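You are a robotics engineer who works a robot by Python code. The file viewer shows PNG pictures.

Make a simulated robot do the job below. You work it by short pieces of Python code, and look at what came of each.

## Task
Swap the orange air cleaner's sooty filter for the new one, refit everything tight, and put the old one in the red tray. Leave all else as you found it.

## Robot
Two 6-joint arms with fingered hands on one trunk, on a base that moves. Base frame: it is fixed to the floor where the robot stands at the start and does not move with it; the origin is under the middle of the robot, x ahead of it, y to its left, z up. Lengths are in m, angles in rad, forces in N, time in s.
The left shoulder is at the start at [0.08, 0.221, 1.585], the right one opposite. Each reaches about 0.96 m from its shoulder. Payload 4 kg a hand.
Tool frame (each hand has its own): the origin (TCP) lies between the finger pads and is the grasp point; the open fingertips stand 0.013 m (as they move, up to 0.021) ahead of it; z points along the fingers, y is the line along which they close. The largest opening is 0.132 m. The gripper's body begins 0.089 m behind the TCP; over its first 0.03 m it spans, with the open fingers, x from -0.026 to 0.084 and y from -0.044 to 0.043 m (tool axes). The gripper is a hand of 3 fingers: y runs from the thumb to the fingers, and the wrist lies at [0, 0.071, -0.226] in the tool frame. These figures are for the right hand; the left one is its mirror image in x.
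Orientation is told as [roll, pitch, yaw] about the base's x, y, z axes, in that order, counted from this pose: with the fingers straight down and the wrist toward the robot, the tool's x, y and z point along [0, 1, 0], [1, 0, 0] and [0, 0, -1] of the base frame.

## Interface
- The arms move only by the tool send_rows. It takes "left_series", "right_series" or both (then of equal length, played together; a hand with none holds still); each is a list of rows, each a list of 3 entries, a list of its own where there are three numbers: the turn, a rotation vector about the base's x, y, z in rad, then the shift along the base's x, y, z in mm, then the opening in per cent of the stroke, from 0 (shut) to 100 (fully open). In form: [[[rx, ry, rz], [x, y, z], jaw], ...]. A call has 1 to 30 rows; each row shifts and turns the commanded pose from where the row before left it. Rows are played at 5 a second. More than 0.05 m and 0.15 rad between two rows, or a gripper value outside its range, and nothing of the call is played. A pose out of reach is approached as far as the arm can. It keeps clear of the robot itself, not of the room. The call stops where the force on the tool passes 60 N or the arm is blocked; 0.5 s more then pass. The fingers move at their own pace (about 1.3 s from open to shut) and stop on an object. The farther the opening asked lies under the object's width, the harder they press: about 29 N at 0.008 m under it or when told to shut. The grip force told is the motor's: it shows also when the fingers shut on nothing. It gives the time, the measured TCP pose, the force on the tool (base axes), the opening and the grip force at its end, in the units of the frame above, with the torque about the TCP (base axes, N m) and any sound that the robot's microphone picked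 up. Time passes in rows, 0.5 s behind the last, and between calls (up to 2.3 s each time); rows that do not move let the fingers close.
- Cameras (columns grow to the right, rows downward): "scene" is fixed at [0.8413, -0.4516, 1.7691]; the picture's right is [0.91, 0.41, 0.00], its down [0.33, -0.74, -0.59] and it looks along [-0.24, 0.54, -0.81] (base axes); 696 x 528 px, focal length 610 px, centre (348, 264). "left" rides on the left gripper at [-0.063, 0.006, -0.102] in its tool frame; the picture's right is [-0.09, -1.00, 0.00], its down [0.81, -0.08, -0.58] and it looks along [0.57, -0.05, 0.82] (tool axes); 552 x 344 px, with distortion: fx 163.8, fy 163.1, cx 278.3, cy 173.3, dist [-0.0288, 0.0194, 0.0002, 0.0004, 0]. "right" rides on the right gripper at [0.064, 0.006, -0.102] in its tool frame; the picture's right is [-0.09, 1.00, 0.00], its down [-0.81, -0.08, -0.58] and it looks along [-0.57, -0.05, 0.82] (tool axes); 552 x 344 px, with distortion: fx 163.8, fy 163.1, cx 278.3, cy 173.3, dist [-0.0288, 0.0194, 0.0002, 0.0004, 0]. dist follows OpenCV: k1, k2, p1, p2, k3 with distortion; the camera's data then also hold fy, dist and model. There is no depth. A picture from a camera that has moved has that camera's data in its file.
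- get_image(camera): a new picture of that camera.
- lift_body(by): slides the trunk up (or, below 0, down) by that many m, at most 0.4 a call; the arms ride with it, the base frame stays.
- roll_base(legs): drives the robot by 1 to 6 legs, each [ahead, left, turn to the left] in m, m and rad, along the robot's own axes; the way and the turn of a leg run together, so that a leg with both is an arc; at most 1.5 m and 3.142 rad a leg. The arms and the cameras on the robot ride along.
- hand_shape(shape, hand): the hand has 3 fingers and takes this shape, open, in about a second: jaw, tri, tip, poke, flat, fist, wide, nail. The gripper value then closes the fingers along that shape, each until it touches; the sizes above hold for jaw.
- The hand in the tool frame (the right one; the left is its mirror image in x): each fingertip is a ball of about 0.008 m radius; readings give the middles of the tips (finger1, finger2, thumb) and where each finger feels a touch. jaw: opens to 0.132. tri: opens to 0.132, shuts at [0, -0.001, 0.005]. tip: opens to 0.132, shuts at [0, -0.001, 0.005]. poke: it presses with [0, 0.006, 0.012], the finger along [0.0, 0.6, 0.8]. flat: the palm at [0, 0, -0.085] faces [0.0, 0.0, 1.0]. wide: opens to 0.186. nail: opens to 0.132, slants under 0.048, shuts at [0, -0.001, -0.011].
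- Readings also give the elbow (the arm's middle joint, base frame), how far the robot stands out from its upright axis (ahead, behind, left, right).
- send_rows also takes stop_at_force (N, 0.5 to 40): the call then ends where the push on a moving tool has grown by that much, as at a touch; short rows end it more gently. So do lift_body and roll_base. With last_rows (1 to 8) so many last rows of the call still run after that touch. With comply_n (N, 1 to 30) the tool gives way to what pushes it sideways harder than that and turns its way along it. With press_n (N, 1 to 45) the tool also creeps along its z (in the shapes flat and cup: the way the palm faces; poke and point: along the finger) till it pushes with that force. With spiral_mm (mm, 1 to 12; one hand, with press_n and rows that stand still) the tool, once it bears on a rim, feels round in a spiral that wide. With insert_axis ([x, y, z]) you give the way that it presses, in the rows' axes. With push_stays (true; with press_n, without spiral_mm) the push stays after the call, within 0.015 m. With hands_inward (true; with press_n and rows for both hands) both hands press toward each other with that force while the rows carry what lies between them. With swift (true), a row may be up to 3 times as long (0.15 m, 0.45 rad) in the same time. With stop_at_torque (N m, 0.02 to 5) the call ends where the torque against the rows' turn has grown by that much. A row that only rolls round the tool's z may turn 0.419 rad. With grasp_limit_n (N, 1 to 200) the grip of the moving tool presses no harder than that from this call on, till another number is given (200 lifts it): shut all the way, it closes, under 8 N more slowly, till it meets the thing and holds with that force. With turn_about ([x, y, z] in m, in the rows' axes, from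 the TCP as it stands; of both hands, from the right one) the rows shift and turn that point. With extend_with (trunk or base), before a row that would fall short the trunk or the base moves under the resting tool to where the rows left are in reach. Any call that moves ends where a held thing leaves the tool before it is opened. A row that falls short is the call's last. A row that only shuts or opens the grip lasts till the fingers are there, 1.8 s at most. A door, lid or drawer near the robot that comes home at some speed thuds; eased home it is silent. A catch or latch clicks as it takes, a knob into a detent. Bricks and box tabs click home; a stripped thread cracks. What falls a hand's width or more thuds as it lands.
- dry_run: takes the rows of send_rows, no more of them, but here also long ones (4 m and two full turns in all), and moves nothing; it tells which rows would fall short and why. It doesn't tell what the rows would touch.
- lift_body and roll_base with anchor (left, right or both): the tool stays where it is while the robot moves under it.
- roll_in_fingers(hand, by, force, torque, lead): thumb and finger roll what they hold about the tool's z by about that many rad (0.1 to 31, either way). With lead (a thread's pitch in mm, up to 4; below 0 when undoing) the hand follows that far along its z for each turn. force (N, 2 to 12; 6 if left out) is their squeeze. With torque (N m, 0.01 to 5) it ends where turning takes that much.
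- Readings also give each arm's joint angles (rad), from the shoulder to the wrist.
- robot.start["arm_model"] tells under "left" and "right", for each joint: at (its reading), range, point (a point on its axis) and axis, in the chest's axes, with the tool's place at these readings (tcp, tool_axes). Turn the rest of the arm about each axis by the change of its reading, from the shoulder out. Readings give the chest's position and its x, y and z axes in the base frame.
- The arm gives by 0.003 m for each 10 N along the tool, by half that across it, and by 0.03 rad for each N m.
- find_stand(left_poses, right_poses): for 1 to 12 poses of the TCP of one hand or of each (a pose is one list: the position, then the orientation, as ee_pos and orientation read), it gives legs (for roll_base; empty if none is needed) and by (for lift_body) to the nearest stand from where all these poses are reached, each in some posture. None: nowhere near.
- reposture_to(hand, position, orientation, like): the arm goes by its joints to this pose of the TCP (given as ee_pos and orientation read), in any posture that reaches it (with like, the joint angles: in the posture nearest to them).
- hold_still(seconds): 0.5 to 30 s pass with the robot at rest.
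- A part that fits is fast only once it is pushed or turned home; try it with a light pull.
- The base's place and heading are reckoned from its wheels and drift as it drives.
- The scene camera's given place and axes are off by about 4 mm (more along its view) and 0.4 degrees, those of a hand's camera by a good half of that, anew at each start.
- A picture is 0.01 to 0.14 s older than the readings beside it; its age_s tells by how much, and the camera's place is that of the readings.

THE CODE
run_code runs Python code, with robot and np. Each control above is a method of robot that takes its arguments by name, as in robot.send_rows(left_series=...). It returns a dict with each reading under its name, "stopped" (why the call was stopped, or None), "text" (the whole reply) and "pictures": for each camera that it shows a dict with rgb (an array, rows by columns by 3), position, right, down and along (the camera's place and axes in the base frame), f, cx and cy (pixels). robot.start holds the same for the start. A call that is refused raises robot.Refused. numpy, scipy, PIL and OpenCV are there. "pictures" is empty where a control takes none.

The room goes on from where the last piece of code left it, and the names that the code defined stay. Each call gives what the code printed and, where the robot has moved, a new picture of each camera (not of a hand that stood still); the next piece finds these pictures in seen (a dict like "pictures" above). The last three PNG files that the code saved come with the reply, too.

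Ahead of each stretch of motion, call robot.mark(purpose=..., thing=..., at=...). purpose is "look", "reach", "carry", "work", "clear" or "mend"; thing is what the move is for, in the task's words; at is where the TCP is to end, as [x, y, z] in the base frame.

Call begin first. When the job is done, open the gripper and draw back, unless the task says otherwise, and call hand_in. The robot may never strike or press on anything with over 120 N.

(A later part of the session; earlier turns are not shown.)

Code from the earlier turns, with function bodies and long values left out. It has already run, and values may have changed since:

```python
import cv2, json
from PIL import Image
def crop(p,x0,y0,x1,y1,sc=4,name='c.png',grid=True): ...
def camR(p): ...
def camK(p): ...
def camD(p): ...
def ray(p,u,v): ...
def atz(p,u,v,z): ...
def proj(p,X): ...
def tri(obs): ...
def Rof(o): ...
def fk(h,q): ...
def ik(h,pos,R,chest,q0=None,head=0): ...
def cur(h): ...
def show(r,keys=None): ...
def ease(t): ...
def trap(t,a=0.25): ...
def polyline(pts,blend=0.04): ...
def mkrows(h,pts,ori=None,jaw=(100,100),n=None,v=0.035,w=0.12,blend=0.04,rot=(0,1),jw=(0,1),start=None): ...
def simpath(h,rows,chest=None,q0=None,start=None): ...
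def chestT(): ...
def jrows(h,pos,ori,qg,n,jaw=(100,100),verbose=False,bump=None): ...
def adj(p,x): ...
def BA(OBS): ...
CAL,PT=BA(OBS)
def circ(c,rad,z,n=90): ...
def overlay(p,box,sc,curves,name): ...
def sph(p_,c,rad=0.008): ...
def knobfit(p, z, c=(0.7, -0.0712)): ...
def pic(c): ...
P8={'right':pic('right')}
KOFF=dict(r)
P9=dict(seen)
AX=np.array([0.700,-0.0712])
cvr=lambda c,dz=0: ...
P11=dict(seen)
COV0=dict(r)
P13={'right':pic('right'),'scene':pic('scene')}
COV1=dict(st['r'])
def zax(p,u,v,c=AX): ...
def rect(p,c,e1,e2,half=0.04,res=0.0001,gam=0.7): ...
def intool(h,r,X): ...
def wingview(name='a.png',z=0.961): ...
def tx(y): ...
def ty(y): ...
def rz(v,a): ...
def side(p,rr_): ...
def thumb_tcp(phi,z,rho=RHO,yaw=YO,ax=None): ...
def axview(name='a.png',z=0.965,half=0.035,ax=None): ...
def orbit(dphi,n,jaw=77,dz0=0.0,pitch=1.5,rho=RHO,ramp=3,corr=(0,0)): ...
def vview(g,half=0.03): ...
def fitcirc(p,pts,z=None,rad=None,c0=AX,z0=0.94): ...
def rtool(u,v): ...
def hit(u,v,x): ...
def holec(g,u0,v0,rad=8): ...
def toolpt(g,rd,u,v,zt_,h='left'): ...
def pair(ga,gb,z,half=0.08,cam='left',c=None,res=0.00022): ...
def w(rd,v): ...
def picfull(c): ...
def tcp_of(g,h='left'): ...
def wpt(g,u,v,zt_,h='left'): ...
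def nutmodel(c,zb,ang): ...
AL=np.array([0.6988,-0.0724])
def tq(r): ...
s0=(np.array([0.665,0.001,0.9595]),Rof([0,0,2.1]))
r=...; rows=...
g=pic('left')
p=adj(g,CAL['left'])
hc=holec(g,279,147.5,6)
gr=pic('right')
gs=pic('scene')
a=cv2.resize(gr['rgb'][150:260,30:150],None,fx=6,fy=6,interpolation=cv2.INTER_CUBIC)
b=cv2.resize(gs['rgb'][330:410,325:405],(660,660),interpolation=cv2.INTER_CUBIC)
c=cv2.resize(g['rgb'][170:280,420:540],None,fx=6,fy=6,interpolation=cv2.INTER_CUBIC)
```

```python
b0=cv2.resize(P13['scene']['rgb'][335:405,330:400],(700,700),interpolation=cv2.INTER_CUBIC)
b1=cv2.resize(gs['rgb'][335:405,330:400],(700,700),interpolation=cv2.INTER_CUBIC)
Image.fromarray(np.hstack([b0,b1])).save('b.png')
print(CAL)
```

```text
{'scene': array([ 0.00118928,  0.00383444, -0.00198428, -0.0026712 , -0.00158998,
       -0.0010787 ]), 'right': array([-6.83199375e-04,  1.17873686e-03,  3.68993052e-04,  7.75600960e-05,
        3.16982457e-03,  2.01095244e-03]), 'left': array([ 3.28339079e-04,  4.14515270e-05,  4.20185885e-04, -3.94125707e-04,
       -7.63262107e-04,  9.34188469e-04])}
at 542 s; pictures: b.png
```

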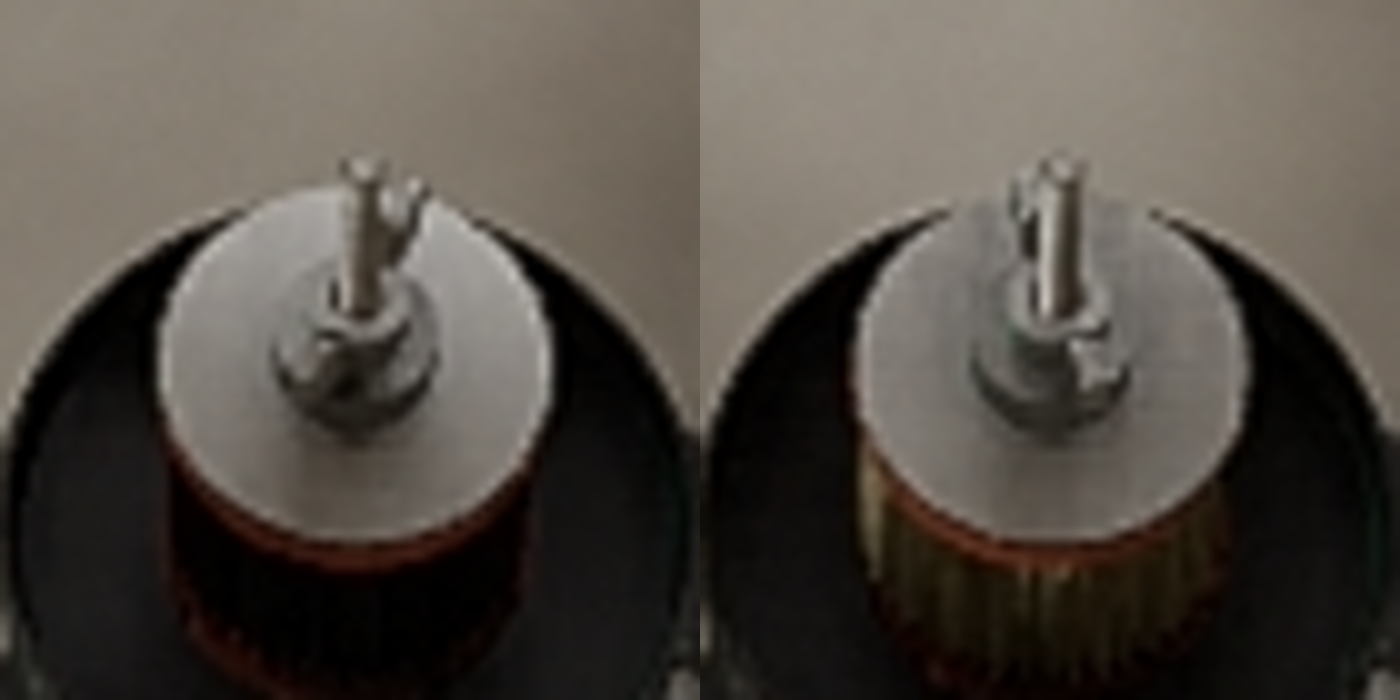

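```python
rows=mkrows('left',[[0.6993,0.1697,0.8699]],None,(100,90),n=7,jw=(0.55,1))
r=robot.send_rows(left_series=rows+[[[0,0,0],[0,0,0],60]],grasp_limit_n=18)
KL2=['time','left_ee','left_ori','left_wrist','left_mean','left_moment','left_finger','left_grip','left_touch','sound','heard']
show(r,KL2)
g=pic('left'); C2=g
print(holec(g,277.5,207,9), holec(P11['left'],277.5,207,9), holec(P13['left'],277.5,207,9))
Image.fromarray(np.hstack([cv2.resize(x['rgb'][130:270,208:348],None,fx=5,fy=5,interpolation=cv2.INTER_CUBIC) for x in (P11['left'],g)])).save('a.png')
```

```text
time_s: 544.8
left_ee_pos: [0.6994, 0.1698, 0.8709]
left_orientation: [-0.004, -0.004, 1.904]
left_wrist_force: [0.1, 0.2, -0.5]
left_moment: [0.04, 0.01, 0.0]
left_finger_gap: 0.0948
left_grip_force: 17.9
left_fingertips: [[-0.0122, 0.0558, 0.0056], [0.0123, 0.0558, 0.0046], [0.0002, -0.0551, 0.0039]]
left_touch: [[-0.0097, 0.0507, 0.0059], [0.011, 0.0514, 0.0056], [0.0008, -0.0492, 0.0045]]
[276.23 206.76] [278.05 204.95] [277.16 207.02]
at 545 s; pictures: scene, left, a.png
```

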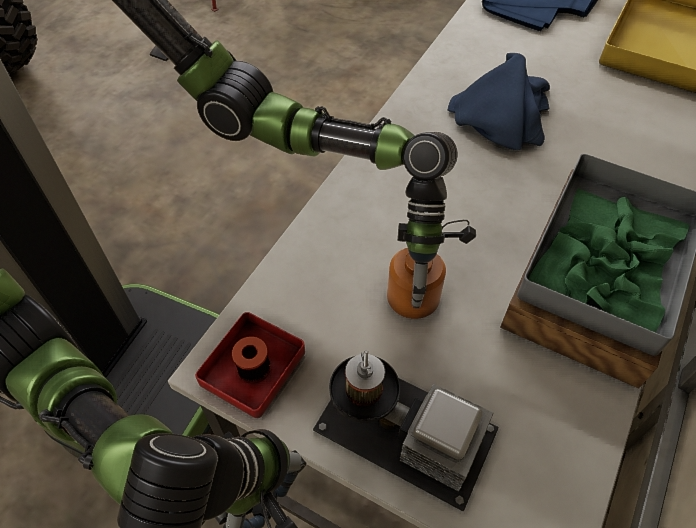

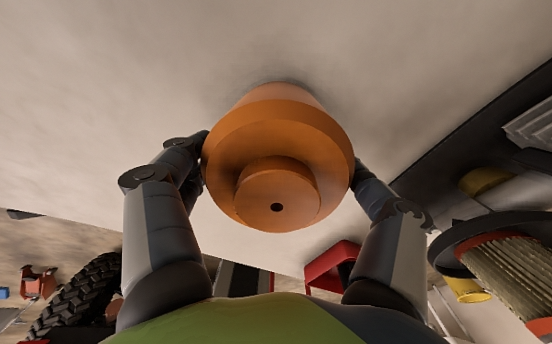

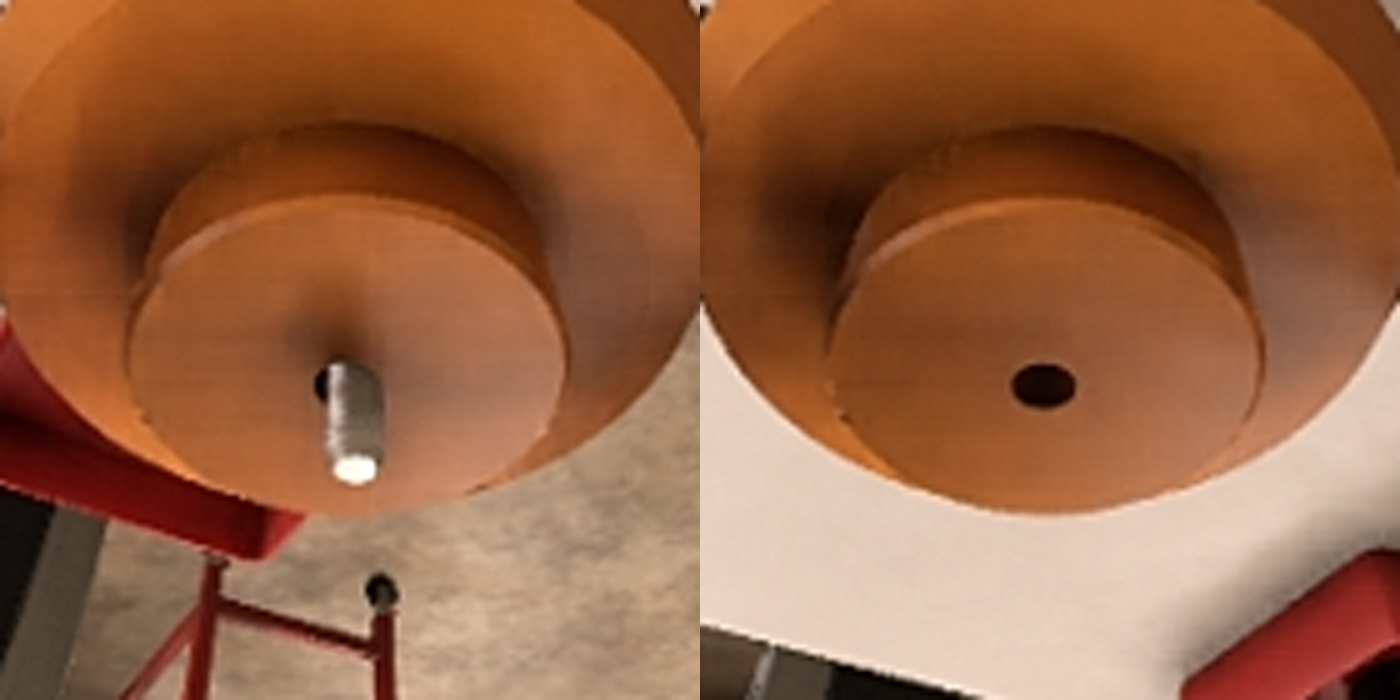

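```python
robot.mark(purpose='carry',thing='orange cover of the air cleaner',at=[0.7,-0.0725,0.944])
rows=mkrows('left',[[0.6995,0.168,0.93],[0.70,0.05,1.088],[0.7000,-0.0727,1.088],[0.7000,-0.0727,0.992]],[0.001,0,1.903],60,blend=0.03,n=24)
d=robot.dry_run(left_series=rows); print(d['text'][:400])
if 'fall short' not in d['text'] or 'no row' in d['text'].lower() or 'none' in d['text'].lower():
    r=robot.send_rows(left_series=rows); show(r,KL2)
    g=pic('left'); print(holec(g,277.5,207,9))
```

```text
every row is in reach
left fingertips at the last pose, as now bent (base frame): [[0.693, -0.017, 0.985], [0.67, -0.024, 0.986], [0.717, -0.125, 0.987]]
time_s: 550.6
left_ee_pos: [0.6996, -0.0729, 0.9901]
left_orientation: [0.005, 0.002, 1.902]
left_wrist_force: [-0.9, -0.2, -1.2]
left_moment: [-0.02, 0.02, -0.01]
left_finger_gap: 0.0944
left_grip_force: 17.8
left_fingertips: [[-0.0112, 0.0566, 0.0052], [0.0123, 0.0558, 0.0046], [0.0002, -0.0551, 0.0039]]
left_touch: [[-0.01, 0.0502, 0.0051], [0.011, 0.051, 0.0048], [0.0009, -0.0492, 0.0045]]
[276.53 206.94]
at 551 s; pictures: scene, left
```

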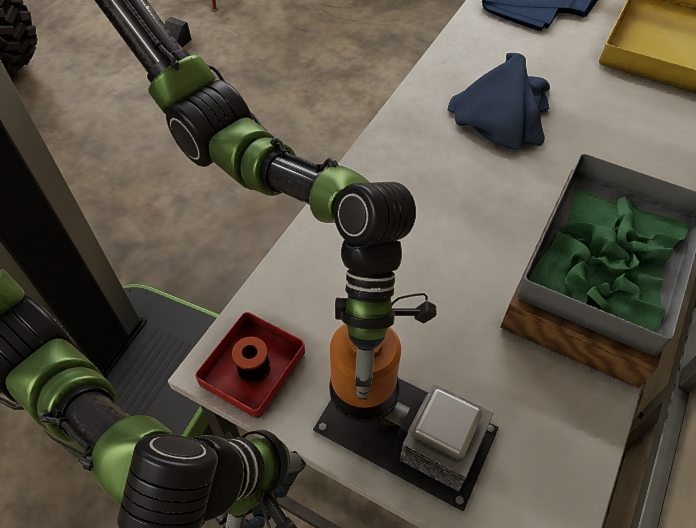

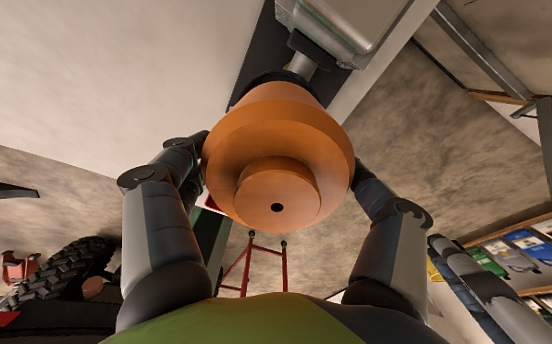

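```python
gr=pic('right'); gs=pic('scene')
def ov(p,box,sc,curves):
    overlay(p,box,sc,curves,'/tmp/_t.png'); return np.array(Image.open('/tmp/_t.png'))
dz=0.9901-0.9441
cv_=lambda dz:[circ(AX,0.0235,0.985+dz),circ(AX,0.042,0.971+dz),circ(AX,0.049,0.958+dz),circ(AX,0.049,0.876+dz),circ(AX,0.054,0.885)]
A=ov(adj(gr,CAL['right']),(0,120,170,300),4,cv_(dz)); B=ov(adj(P11['right'],CAL['right']),(30,80,200,260),4,cv_(0))
Image.fromarray(np.hstack([A,B])).save('a.png')
A=ov(adj(gs,CAL['scene']),(315,315,415,425),7,cv_(dz)); B=ov(adj(P11['scene'],CAL['scene']),(315,315,415,425),7,cv_(0))
Image.fromarray(np.hstack([A,B])).save('b.png')
```

```text
at 551 s; pictures: a.png, _t.png, b.png
```

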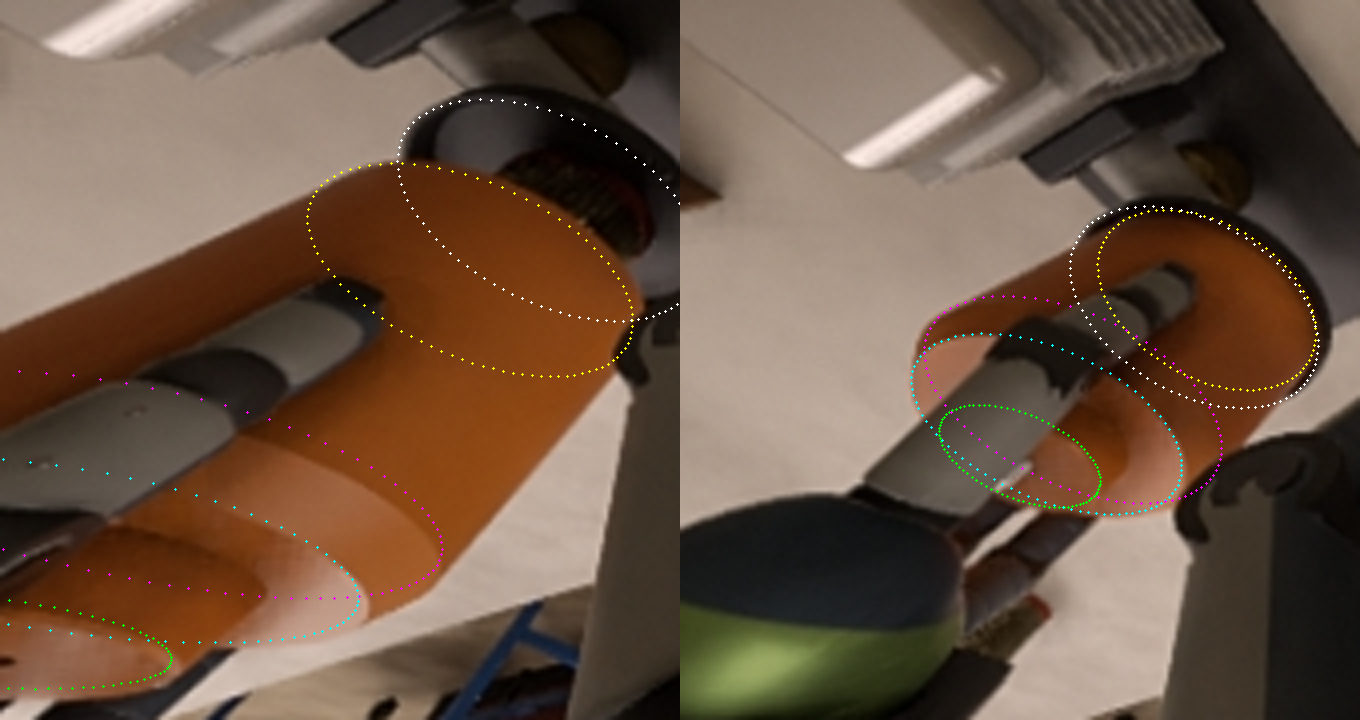

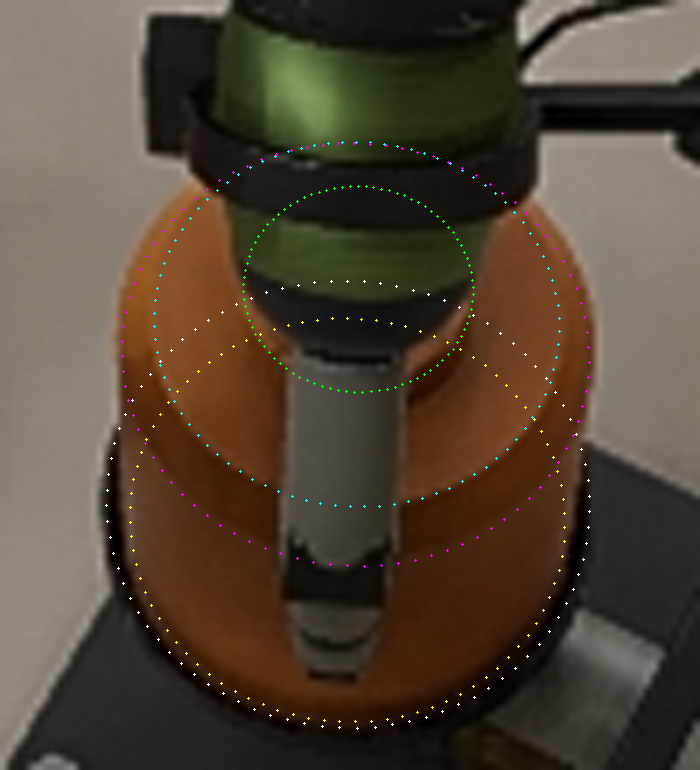

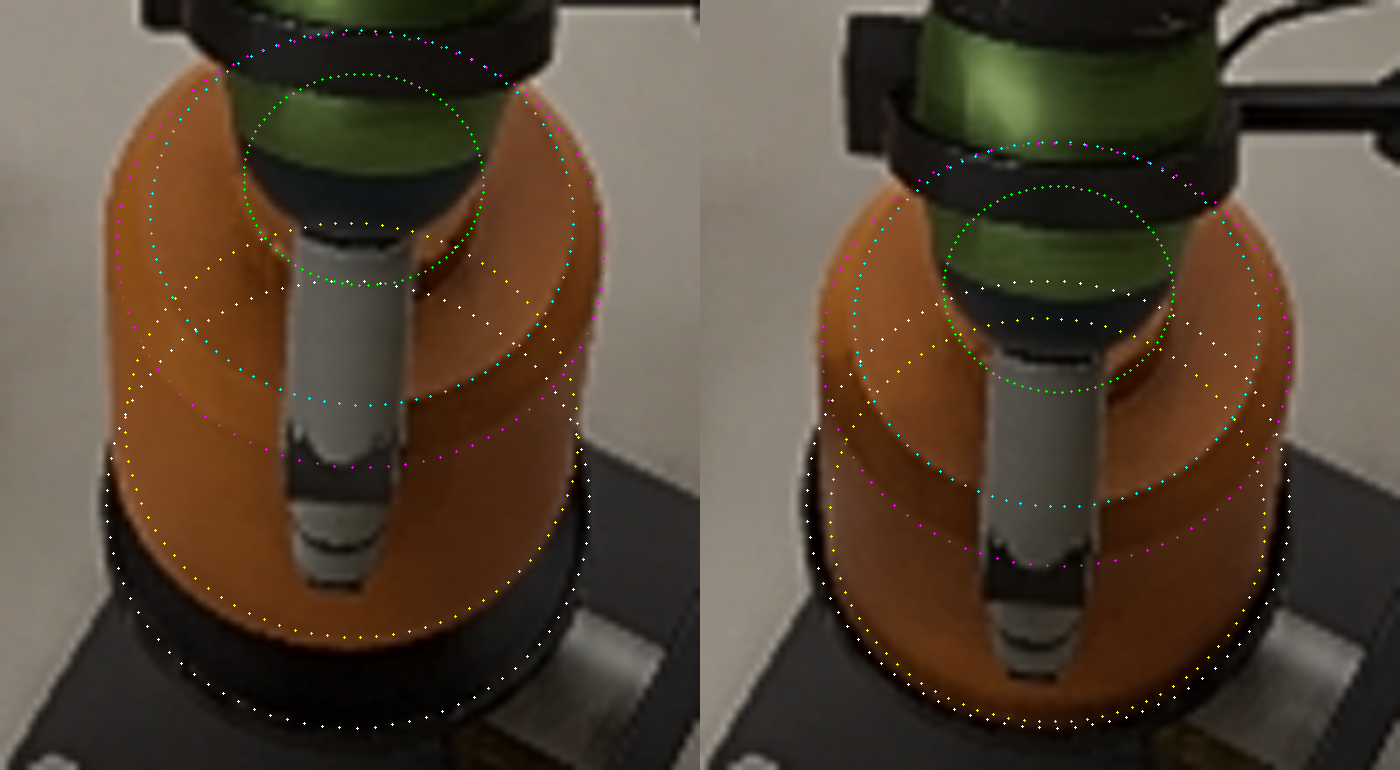

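```python
rows=[[[0,0,0],[0.8,0.6,-5],60]]+[[[0,0,0],[0,0,-5],60]]*7+[[[0,0,0],[0,0,-3],60]]*3
r=robot.send_rows(left_series=rows,stop_at_force=4); show(r,KL2)
g=pic('left')
Image.fromarray(np.hstack([cv2.resize(x['rgb'][130:270,208:348],None,fx=5,fy=5,interpolation=cv2.INTER_CUBIC) for x in (P11['left'],g)])).save('a.png')
```

```text
time_s: 553.5
left_ee_pos: [0.7006, -0.0728, 0.946]
left_orientation: [0.004, 0.001, 1.902]
left_wrist_force: [1.6, -1.0, -0.7]
left_moment: [0.1, 0.02, -0.02]
left_finger_gap: 0.0938
left_grip_force: 18.1
left_fingertips: [[-0.0117, 0.0548, 0.005], [0.0123, 0.0558, 0.0046], [0.0002, -0.0551, 0.0039]]
left_touch: [[-0.0099, 0.0502, 0.0047], [0.0113, 0.0516, 0.0049], [0.0014, -0.0498, 0.0042]]
STOPPED stopped in row 11 (left hand): the force on the tool changed by as much as was asked; the commanded pose now lies on the row's line, as far along as the tool got
at 554 s; pictures: scene, left, a.png
```

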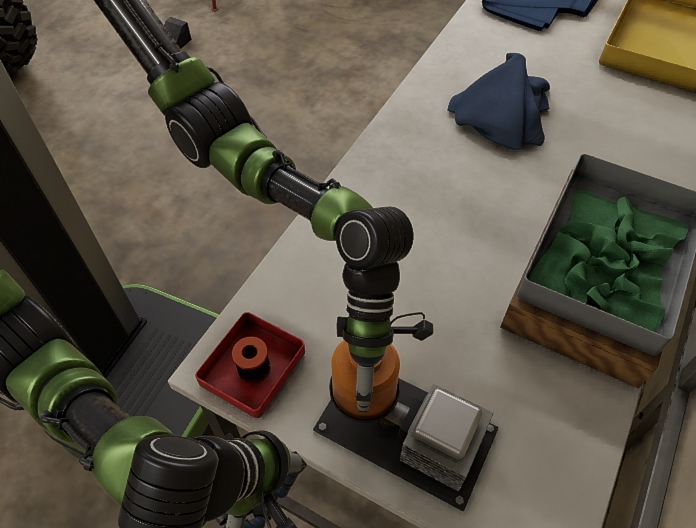

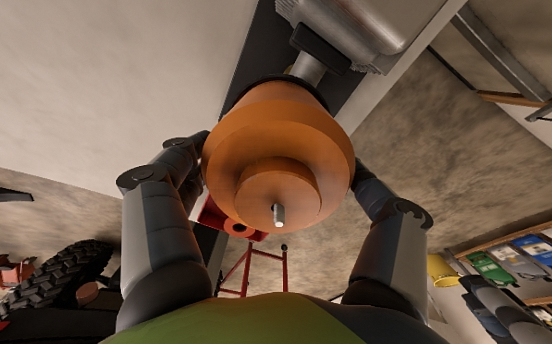

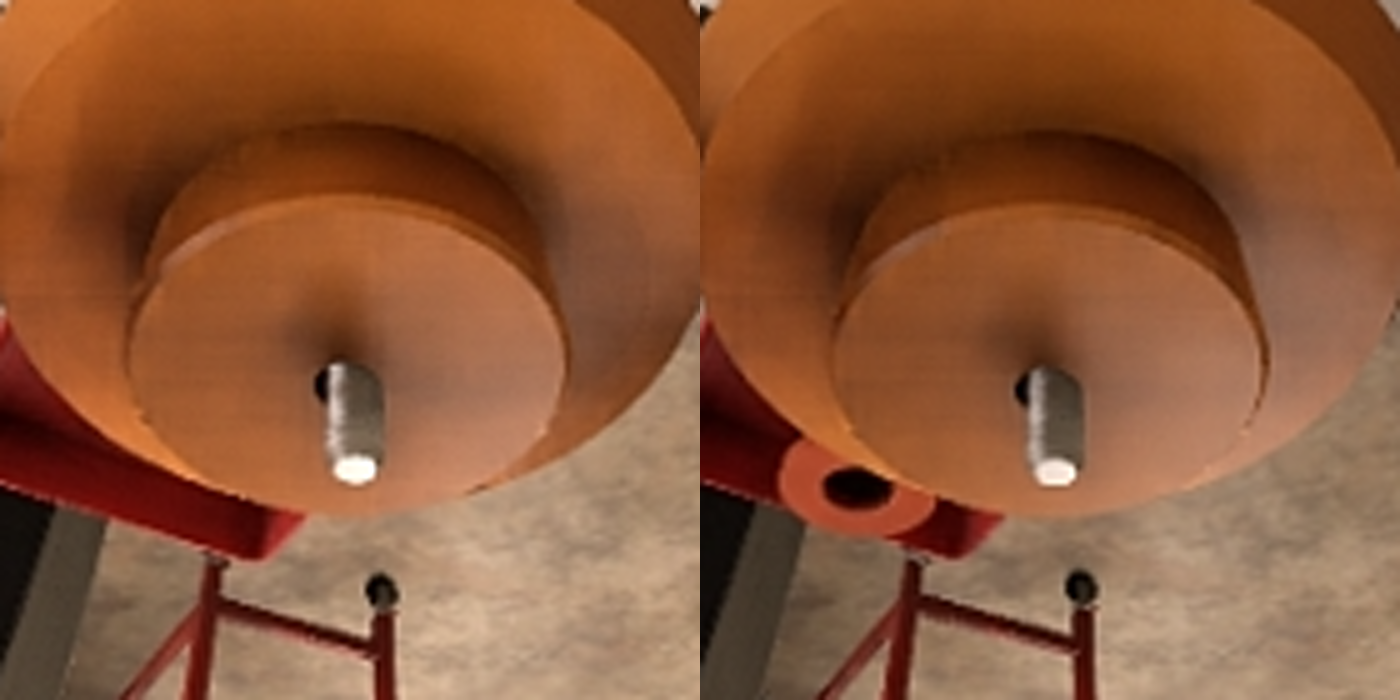

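```python
robot.mark(purpose='clear',thing='orange cover of the air cleaner',at=[0.66,0.17,1.035])
rows=[[[0,0,0],[0,0,0],80],[[0,0,0],[0,0,0],92],[[0,0,0],[0,0,2],92]]
p0,R0_=cur('left')
rows+=mkrows('left',[[0.7003,-0.0727,1.042],[0.66,0.17,1.035]],None,92,blend=0.025,n=14,start=(p0+[0,0,0.002],R0_))
r=robot.send_rows(left_series=rows); show(r,KL2+['right_ee','right_ori','right_finger','right_touch'])
print(KOFF['text'])
```

```text
time_s: 558.7
left_ee_pos: [0.6588, 0.1703, 1.0332]
left_orientation: [0.003, 0.004, 1.903]
left_wrist_force: [0.0, -0.1, -0.4]
left_moment: [0.01, 0.01, 0.0]
left_finger_gap: 0.1222
left_grip_force: 0.1
left_fingertips: [[-0.0124, 0.0686, 0.0066], [0.0122, 0.0689, 0.0061], [0.0002, -0.0702, 0.0036]]
right_ee_pos: [0.6659, -0.3092, 0.9948]
right_orientation: [0.011, 0.004, -1.996]
right_finger_gap: 0.0294
right_fingertips: [[0.0117, 0.0179, 0.0048], [-0.0123, 0.0193, 0.0049], [0.0002, -0.026, 0.0041]]
right_touch: [[0.0076, 0.0133, 0.0053], [-0.0085, 0.0139, 0.0049], [-0.0011, -0.0197, 0.0043]]
time_s: 264.5
left_ee_pos: [0.5824, 0.3397, 1.0221]
left_orientation: [-0.001, 0.003, 2.0]
left_wrist_force: [-0.1, -0.4, -0.7]
left_moment: [-0.01, 0.03, 0.0]
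left_finger_gap: 0.132
left_grip_force: 0.1
left_shape: jaw
left_fingertips: [[-0.0118, 0.0739, 0.0055], [0.0123, 0.0735, 0.0051], [0.0001, -0.0741, 0.0046]]
left_joint angles: [0.37, 0.424, 0.0, 1.677, 0.757, -1.929, 1.969]
left_elbow: [0.2575, 0.2873, 1.1084]
right_ee_pos: [0.6995, -0.0721, 1.0204]
right_orientation: [0.023, 0.01, -1.179]
right_wrist_force: [0.7, 0.4, 0.7]
right_moment: [-0.02, -0.01, 0.02]
right_finger_gap: 0.0297
right_grip_force: 8.9
right_shape: tip
right_fingertips: [[0.0117, 0.0192, 0.0045], [-0.012, 0.0195, 0.0051], [-0.0001, -0.0255, 0.0021]]
right_touch: [[0.0076, 0.0142, 0.0053], [-0.0096, 0.0147, 0.0057], [-0.0018, -0.0193, 0.0035]]
right_joint angles: [-0.122, 0.824, 0.0, 0.97, 0.731, -1.895, 1.496]
right_elbow: [0.3787, -0.1815, 1.2075]
trunk travel left (down, up): [-0.688, 0.152]
robot x, y, heading: [-0.0002, 0.0012, 0.0]
stands out: [0.786, 0.29, 0.462, 0.3]
chest position: [0.0046, 0.0008, 1.4358]
chest axes: [[1.0, 0.0, -0.0034], [0.0, 1.0, -0.0007], [0.0034, 0.0007, 1.0]]
fingers rolled: -6.283
strokes: 6
stopped: it has come off its thread and is still held
at 559 s; pictures: scene, left
```

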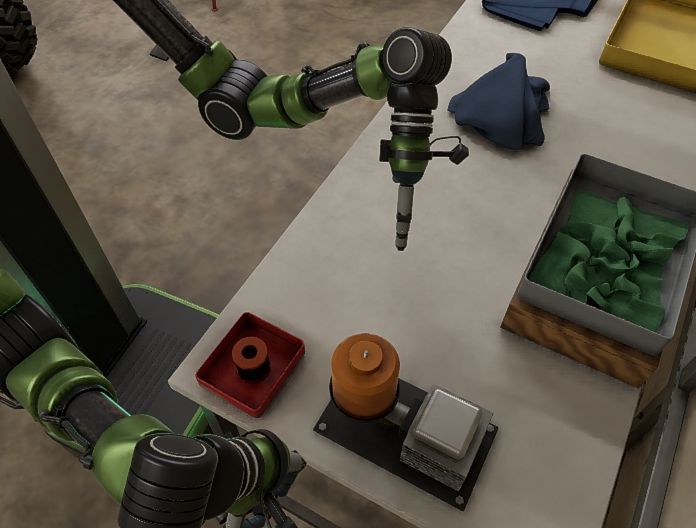

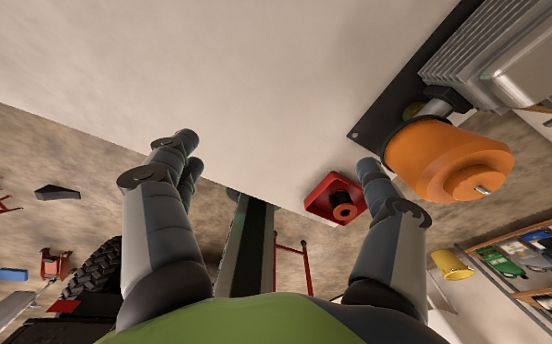

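```python
gr=pic('right')
def gam(x): return (255*(x/255.)**0.6).astype(np.uint8)
Image.fromarray(np.hstack([cv2.resize(gam(x['rgb'][125:205,238:318]),None,fx=6,fy=6,interpolation=cv2.INTER_CUBIC) for x in (P8['right'],P9['right'],gr)])).save('a.png')
for yw in (-1.1,-1.2,-1.3,-1.4,-2.4,-2.6,-2.8):
    rows=mkrows('right',[[0.668,-0.25,1.045],[0.70,-0.072,1.045],[0.70,-0.072,1.02]],[0.012,0.003,yw],15,n=14)
    print(yw, robot.dry_run(right_series=rows)['text'][:260].replace('\n',' | '))
```

```text
-1.1 right hand would fall short: row 9, 11 (row 9: joint 5 at its end (1 is at the shoulder); short by 0.017 m and 0.07 rad; the last pose is in reach with the trunk moved by 0.05 m; with extend_with the robot looks for a place from which the rows are in reach) | ri
-1.2 every row is in reach | right fingertips at the last pose, as now bent (base frame): [[0.717, -0.086, 1.015], [0.695, -0.095, 1.014], [0.69, -0.049, 1.016]]
-1.3 every row is in reach | right fingertips at the last pose, as now bent (base frame): [[0.716, -0.088, 1.015], [0.693, -0.095, 1.014], [0.693, -0.048, 1.016]]
-1.4 every row is in reach | right fingertips at the last pose, as now bent (base frame): [[0.714, -0.089, 1.015], [0.691, -0.094, 1.014], [0.695, -0.048, 1.016]]
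-2.4 every row is in reach | right fingertips at the last pose, as now bent (base frame): [[0.694, -0.095, 1.015], [0.677, -0.077, 1.014], [0.719, -0.056, 1.016]]
-2.6 every row is in reach | right fingertips at the last pose, as now bent (base frame): [[0.69, -0.093, 1.015], [0.677, -0.073, 1.014], [0.722, -0.06, 1.016]]
-2.8 right hand would fall short: row 14 (row 14: joint 6 at its end (1 is at the shoulder); short by 0.004 m and 0.017 rad; the last pose is in reach with the trunk moved by 0.1 m; with extend_with the robot looks for a place from which the rows are in reach) | righ
at 559 s; pictures: scene, a.png
```

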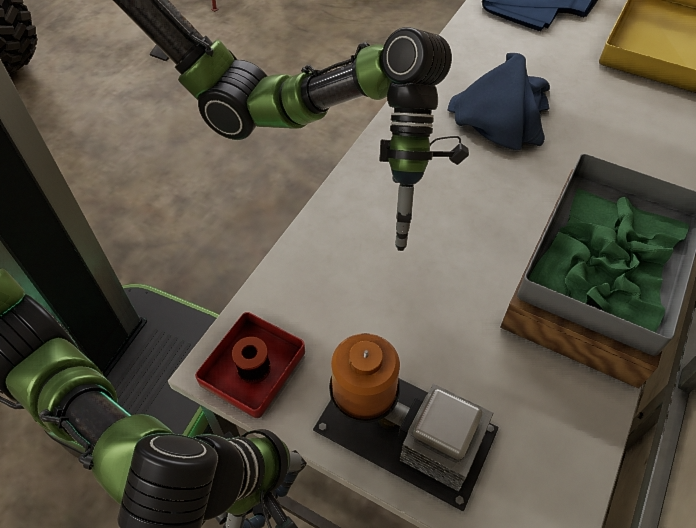

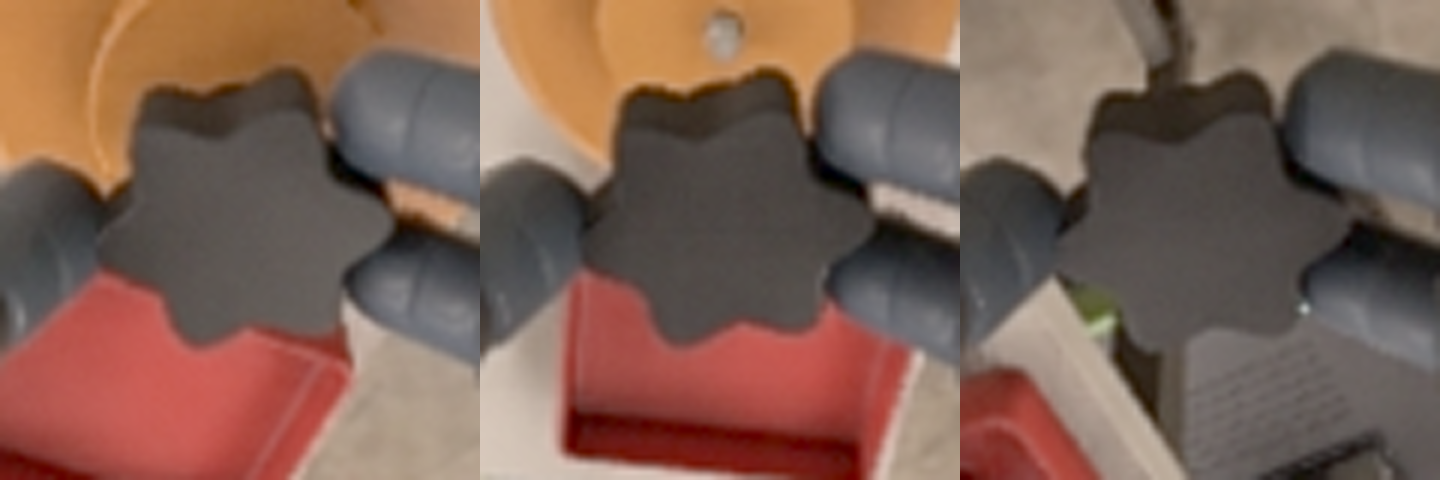

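```python
robot.mark(purpose='carry',thing='knob of the air cleaner cover',at=[0.6995,-0.0721,1.017])
rows=mkrows('right',[[0.672,-0.24,1.045],[0.6995,-0.0721,1.052],[0.6995,-0.0721,1.031]],[0.018,0.008,-1.28],15,n=15,blend=0.02,rot=(0.15,0.95))
d=robot.dry_run(right_series=rows); print(d['text'][:100])
KR2=['time','right_ee','right_ori','right_wrist','right_mean','right_moment','right_finger','right_grip','right_touch','right joints','sound','heard','rolled','strokes','stopped']
if d['text'].startswith('every'):
    r=robot.send_rows(right_series=rows); show(r,KR2)
    gl=pic('left'); gr=pic('right'); gs=pic('scene')
    Image.fromarray(np.hstack([cv2.resize(gam(gl['rgb'][150:240,450:540]),(700,700),interpolation=cv2.INTER_CUBIC),cv2.resize(gam(gr['rgb'][115:205,233:323]),(700,700),interpolation=cv2.INTER_CUBIC)])).save('a.png')
```

```text
every row is in reach
right fingertips at the last pose, as now bent (base frame): [[0.716, -0.087, 
time_s: 562.9
right_ee_pos: [0.6989, -0.0743, 1.0308]
right_orientation: [0.019, 0.007, -1.277]
right_wrist_force: [-0.2, 0.2, -0.9]
right_moment: [-0.01, 0.03, 0.02]
right_finger_gap: 0.0291
right_grip_force: 10.2
right_fingertips: [[0.0122, 0.0191, 0.0045], [-0.0123, 0.0193, 0.0049], [0.0002, -0.026, 0.0041]]
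right_touch: [[0.0083, 0.0142, 0.0047], [-0.009, 0.0135, 0.0051], [-0.0012, -0.0188, 0.0042]]
right joints allow a turn about the tool's z of: [1.396, 0.0]
at 563 s; pictures: scene, right, a.png
```

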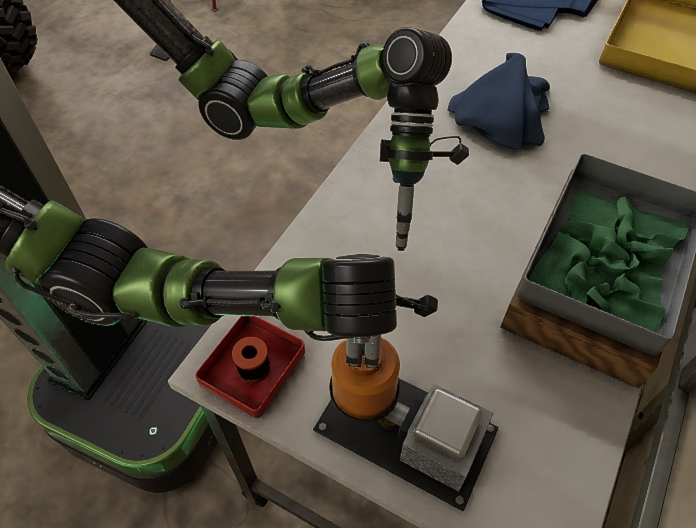

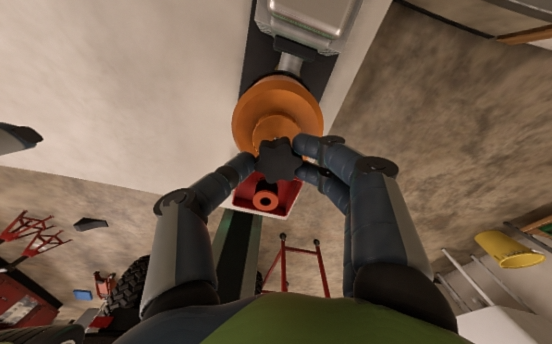

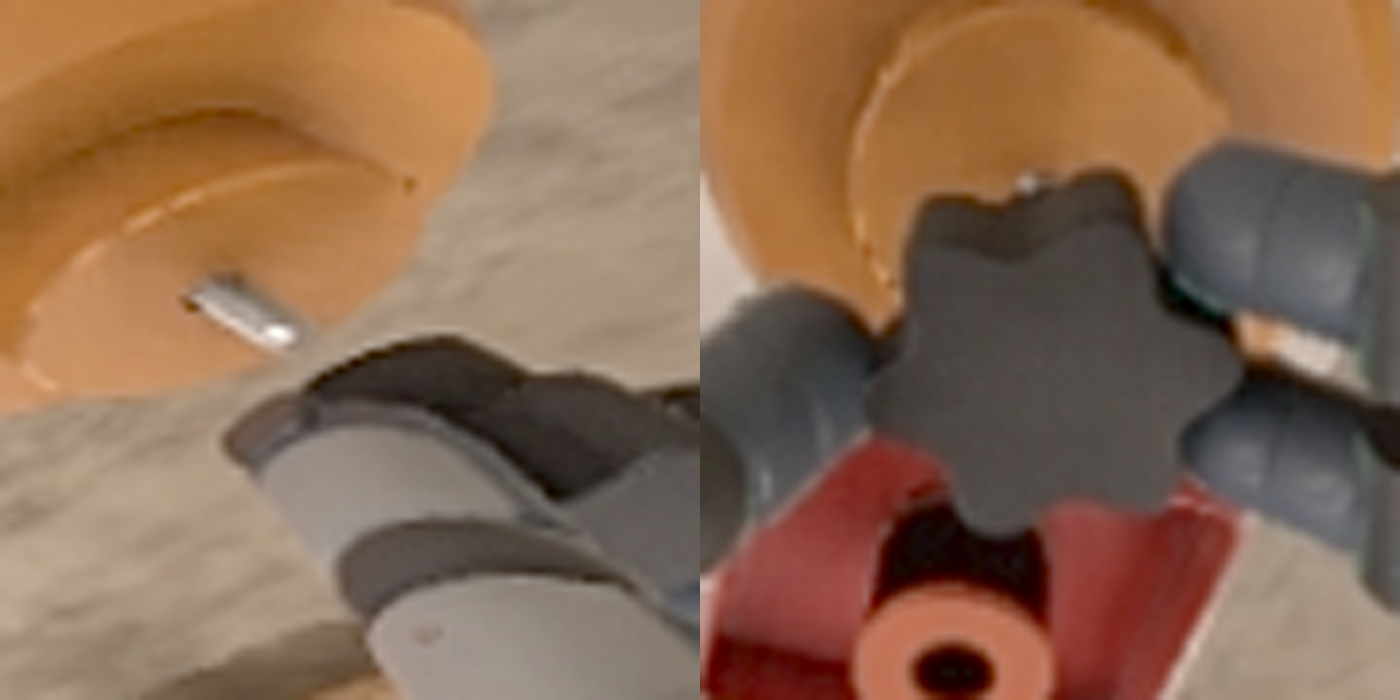

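```python
def kb(g,zk,c=AX):
    p=adj(g,CAL['right']); return np.hstack([knobfit(p,zk,c),knobfit(p,0.985,c)])
def kb2(g,zk,c=AX):
    p=adj(g,CAL['right']); A=knobfit(p,zk,c); B=knobfit(p,0.985,c); cv2.circle(B,(300,300),235,(0,255,255),1); return np.hstack([A,B])
Image.fromarray(kb2(gr,1.0308)).save('a.png'); Image.fromarray(kb2(P8['right'],1.0204)).save('b.png')
pl=adj(gl,CAL['left'])
im=gam(gl['rgb']); pl2=dict(pl); pl2['rgb']=im
overlay(pl2,(450,150,540,240),8,[circ(AL,0.003,0.997,16),circ(AL,0.0235,0.985),circ(AL,0.019,1.0308),circ(AL,0.019,1.0188),circ(AL,0.011,1.006)],'c.png')
```

```text
at 563 s; pictures: a.png, b.png, c.png
```

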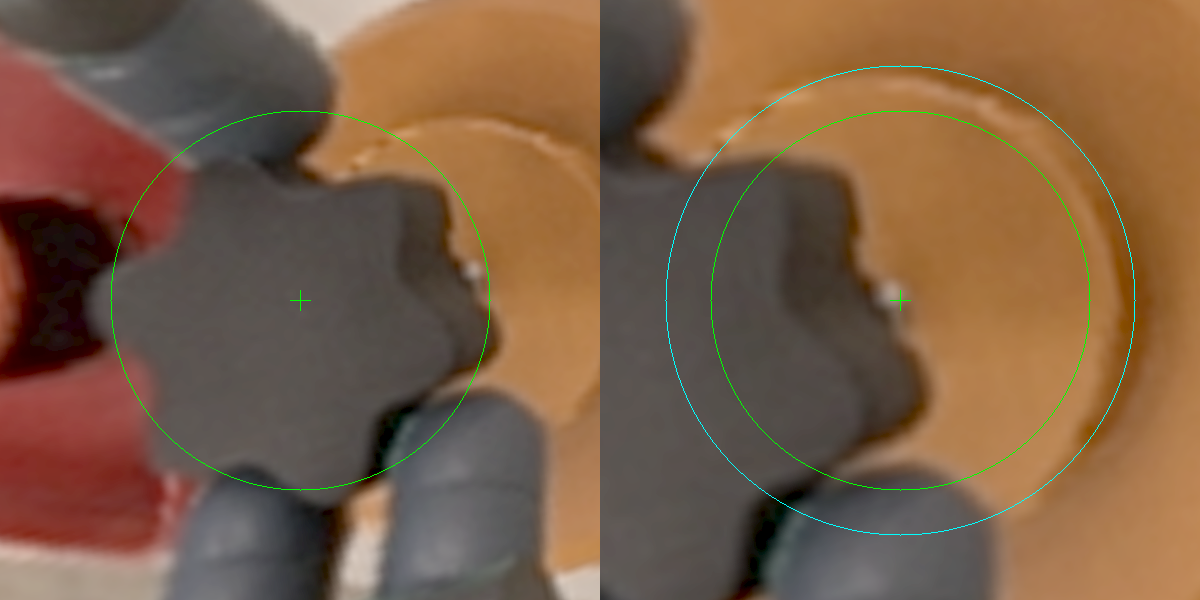

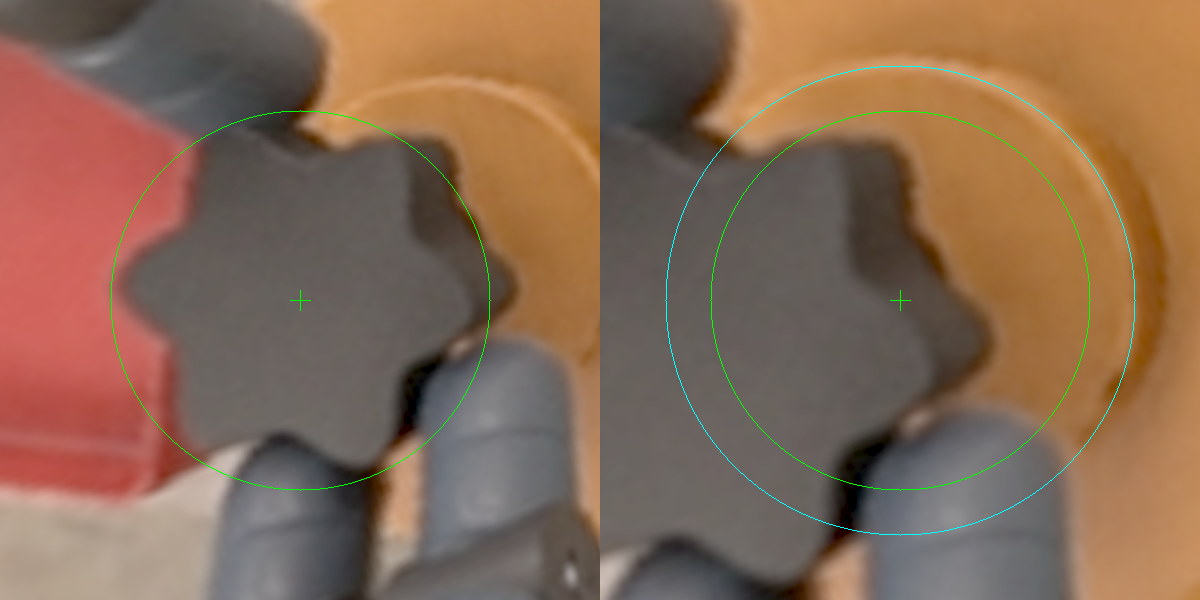

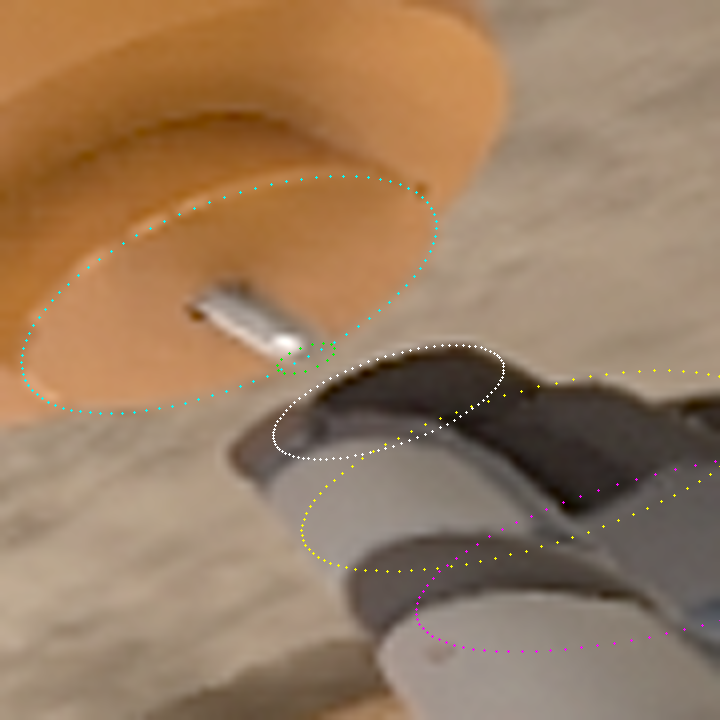

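```python
rows=[[[0,0,0],[1.2,1.7,-3],15]]+[[[0,0,0],[0,0,-2.5],15]]*6
r=robot.send_rows(right_series=rows,stop_at_force=3); show(r,KR2)
gl=pic('left'); gr=pic('right')
Image.fromarray(kb2(gr,r['right_ee_pos'][2])).save('a.png')
pl2=dict(adj(gl,CAL['left'])); pl2['rgb']=gam(gl['rgb']); zk=r['right_ee_pos'][2]
overlay(pl2,(450,150,540,240),8,[circ(AL,0.003,0.997,16),circ(AL,0.0235,0.985),circ(AL,0.019,zk),circ(AL,0.019,zk-0.012),circ(AL,0.011,zk-0.025)],'c.png')
```

```text
time_s: 565.0
right_ee_pos: [0.6999, -0.0719, 1.0149]
right_orientation: [0.019, 0.007, -1.279]
right_wrist_force: [-1.5, 0.7, 1.2]
right_moment: [0.0, -0.03, 0.0]
right_finger_gap: 0.0291
right_grip_force: 10.1
right_fingertips: [[0.0122, 0.0191, 0.0045], [-0.0123, 0.0193, 0.0049], [0.0, -0.0244, 0.0037]]
right_touch: [[0.0079, 0.0142, 0.0061], [-0.0093, 0.0139, 0.0044], [-0.0013, -0.0191, 0.0041]]
right joints allow a turn about the tool's z of: [1.396, -0.175]
stopped in row 7 (right hand): the force on the tool changed by as much as was asked; the commanded pose now lies on the row's line, as far along as the tool got
STOPPED stopped in row 7 (right hand): the force on the tool changed by as much as was asked; the commanded pose now lies on the row's line, as far along as the tool got
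at 565 s; pictures: scene, right, a.png, c.png
```

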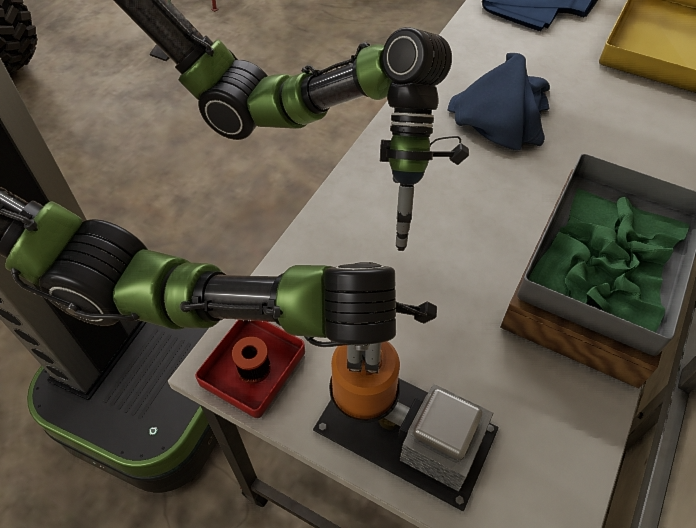

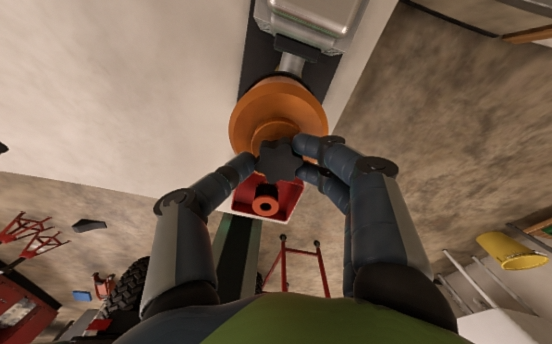

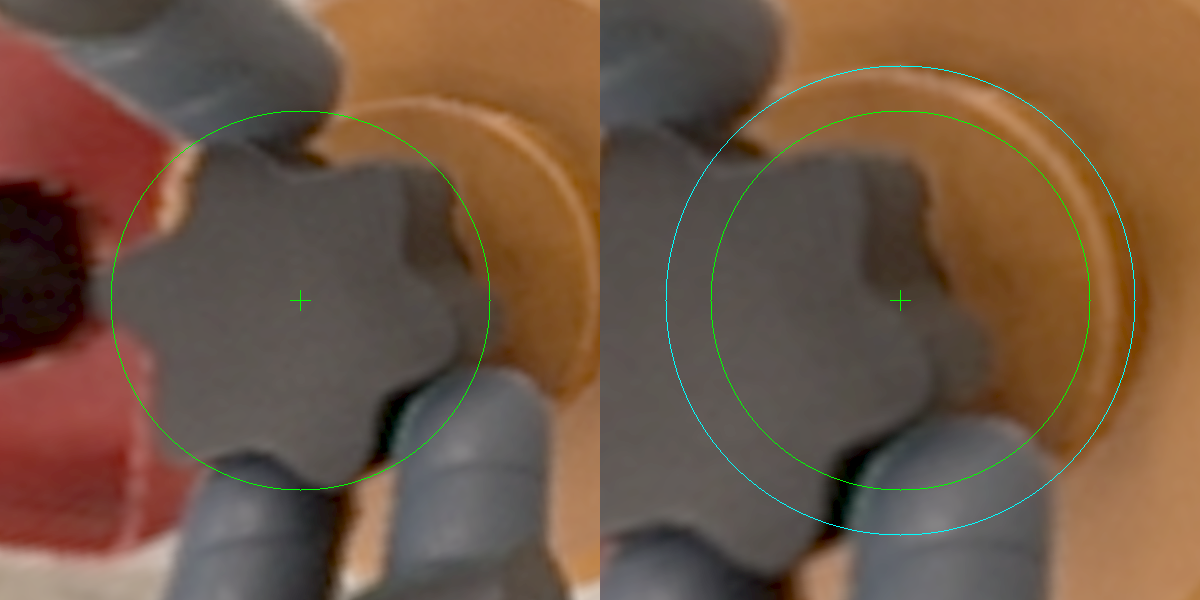

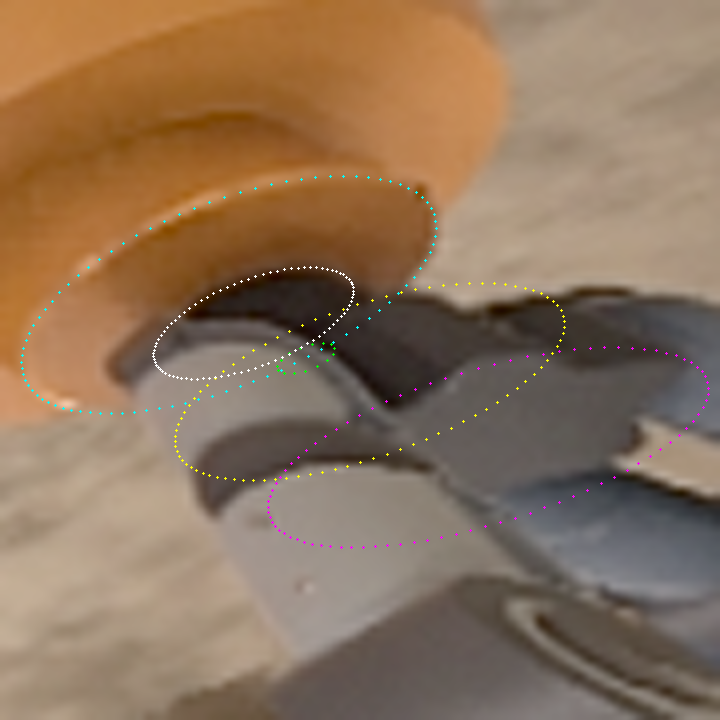

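```python
robot.mark(purpose='work',thing='knob of the air cleaner cover',at=[0.6995,-0.0718,1.010])
def turnrows(a,n,jaw,dz=0.0):
    u=np.diff(trap(np.linspace(0,1,n+1),0.2)); return [[[0,0,float(a*x)],[0,0,float(dz*x)],jaw] for x in u]
rows=turnrows(-1.2,11,15); print(max(abs(x[0][2]) for x in rows))
off=(cur('right')[1]@np.array([-0.001,-0.0006,0])).tolist()
r=robot.send_rows(right_series=rows,press_n=3,turn_about=off); show(r,KR2); print(r['text'][-400:])
gl=pic('left'); gr=pic('right')
Image.fromarray(kb2(gr,r['right_ee_pos'][2])).save('a.png')
def lview(name='c.png'):
    gl=pic('left'); pl2=dict(adj(gl,CAL['left'])); pl2['rgb']=gam(gl['rgb'])
    overlay(pl2,(450,150,540,240),8,[circ(AL,0.0235,0.985),circ(AL,0.011,0.985),circ(AL,0.011,0.990)],name); return gl
L0=lview()
```

```text
0.1363636363636365
time_s: 567.6
right_ee_pos: [0.7004, -0.073, 1.0149]
right_orientation: [0.015, 0.008, -2.477]
right_wrist_force: [-0.7, 0.9, 2.1]
right_moment: [0.02, -0.02, 0.06]
right_finger_gap: 0.0292
right_grip_force: 10.5
right_fingertips: [[0.0122, 0.0191, 0.0045], [-0.0115, 0.0198, 0.0052], [0.0, -0.0244, 0.0037]]
right_touch: [[0.0074, 0.0145, 0.0049], [-0.0098, 0.0135, 0.0048], [-0.0006, -0.019, 0.0043]]
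right joints allow a turn about the tool's z of: [0.175, -1.222]
7, 0.634, 0.0, 1.47, 0.295, -1.454, 2.719]
right_elbow: [0.3275, -0.1763, 1.0998]
right joints allow a turn about the tool's z of: [0.175, -1.222]
trunk travel left (down, up): [-0.633, 0.207]
robot x, y, heading: [-0.0002, 0.0012, 0.0]
stands out: [0.758, 0.29, 0.299, 0.304]
chest position: [0.0038, -0.0006, 1.3796]
chest axes: [[1.0, -0.0001, -0.0032], [0.0, 1.0, -0.0004], [0.0032, 0.0004, 1.0]]
at 568 s; pictures: scene, right, a.png, c.png
```

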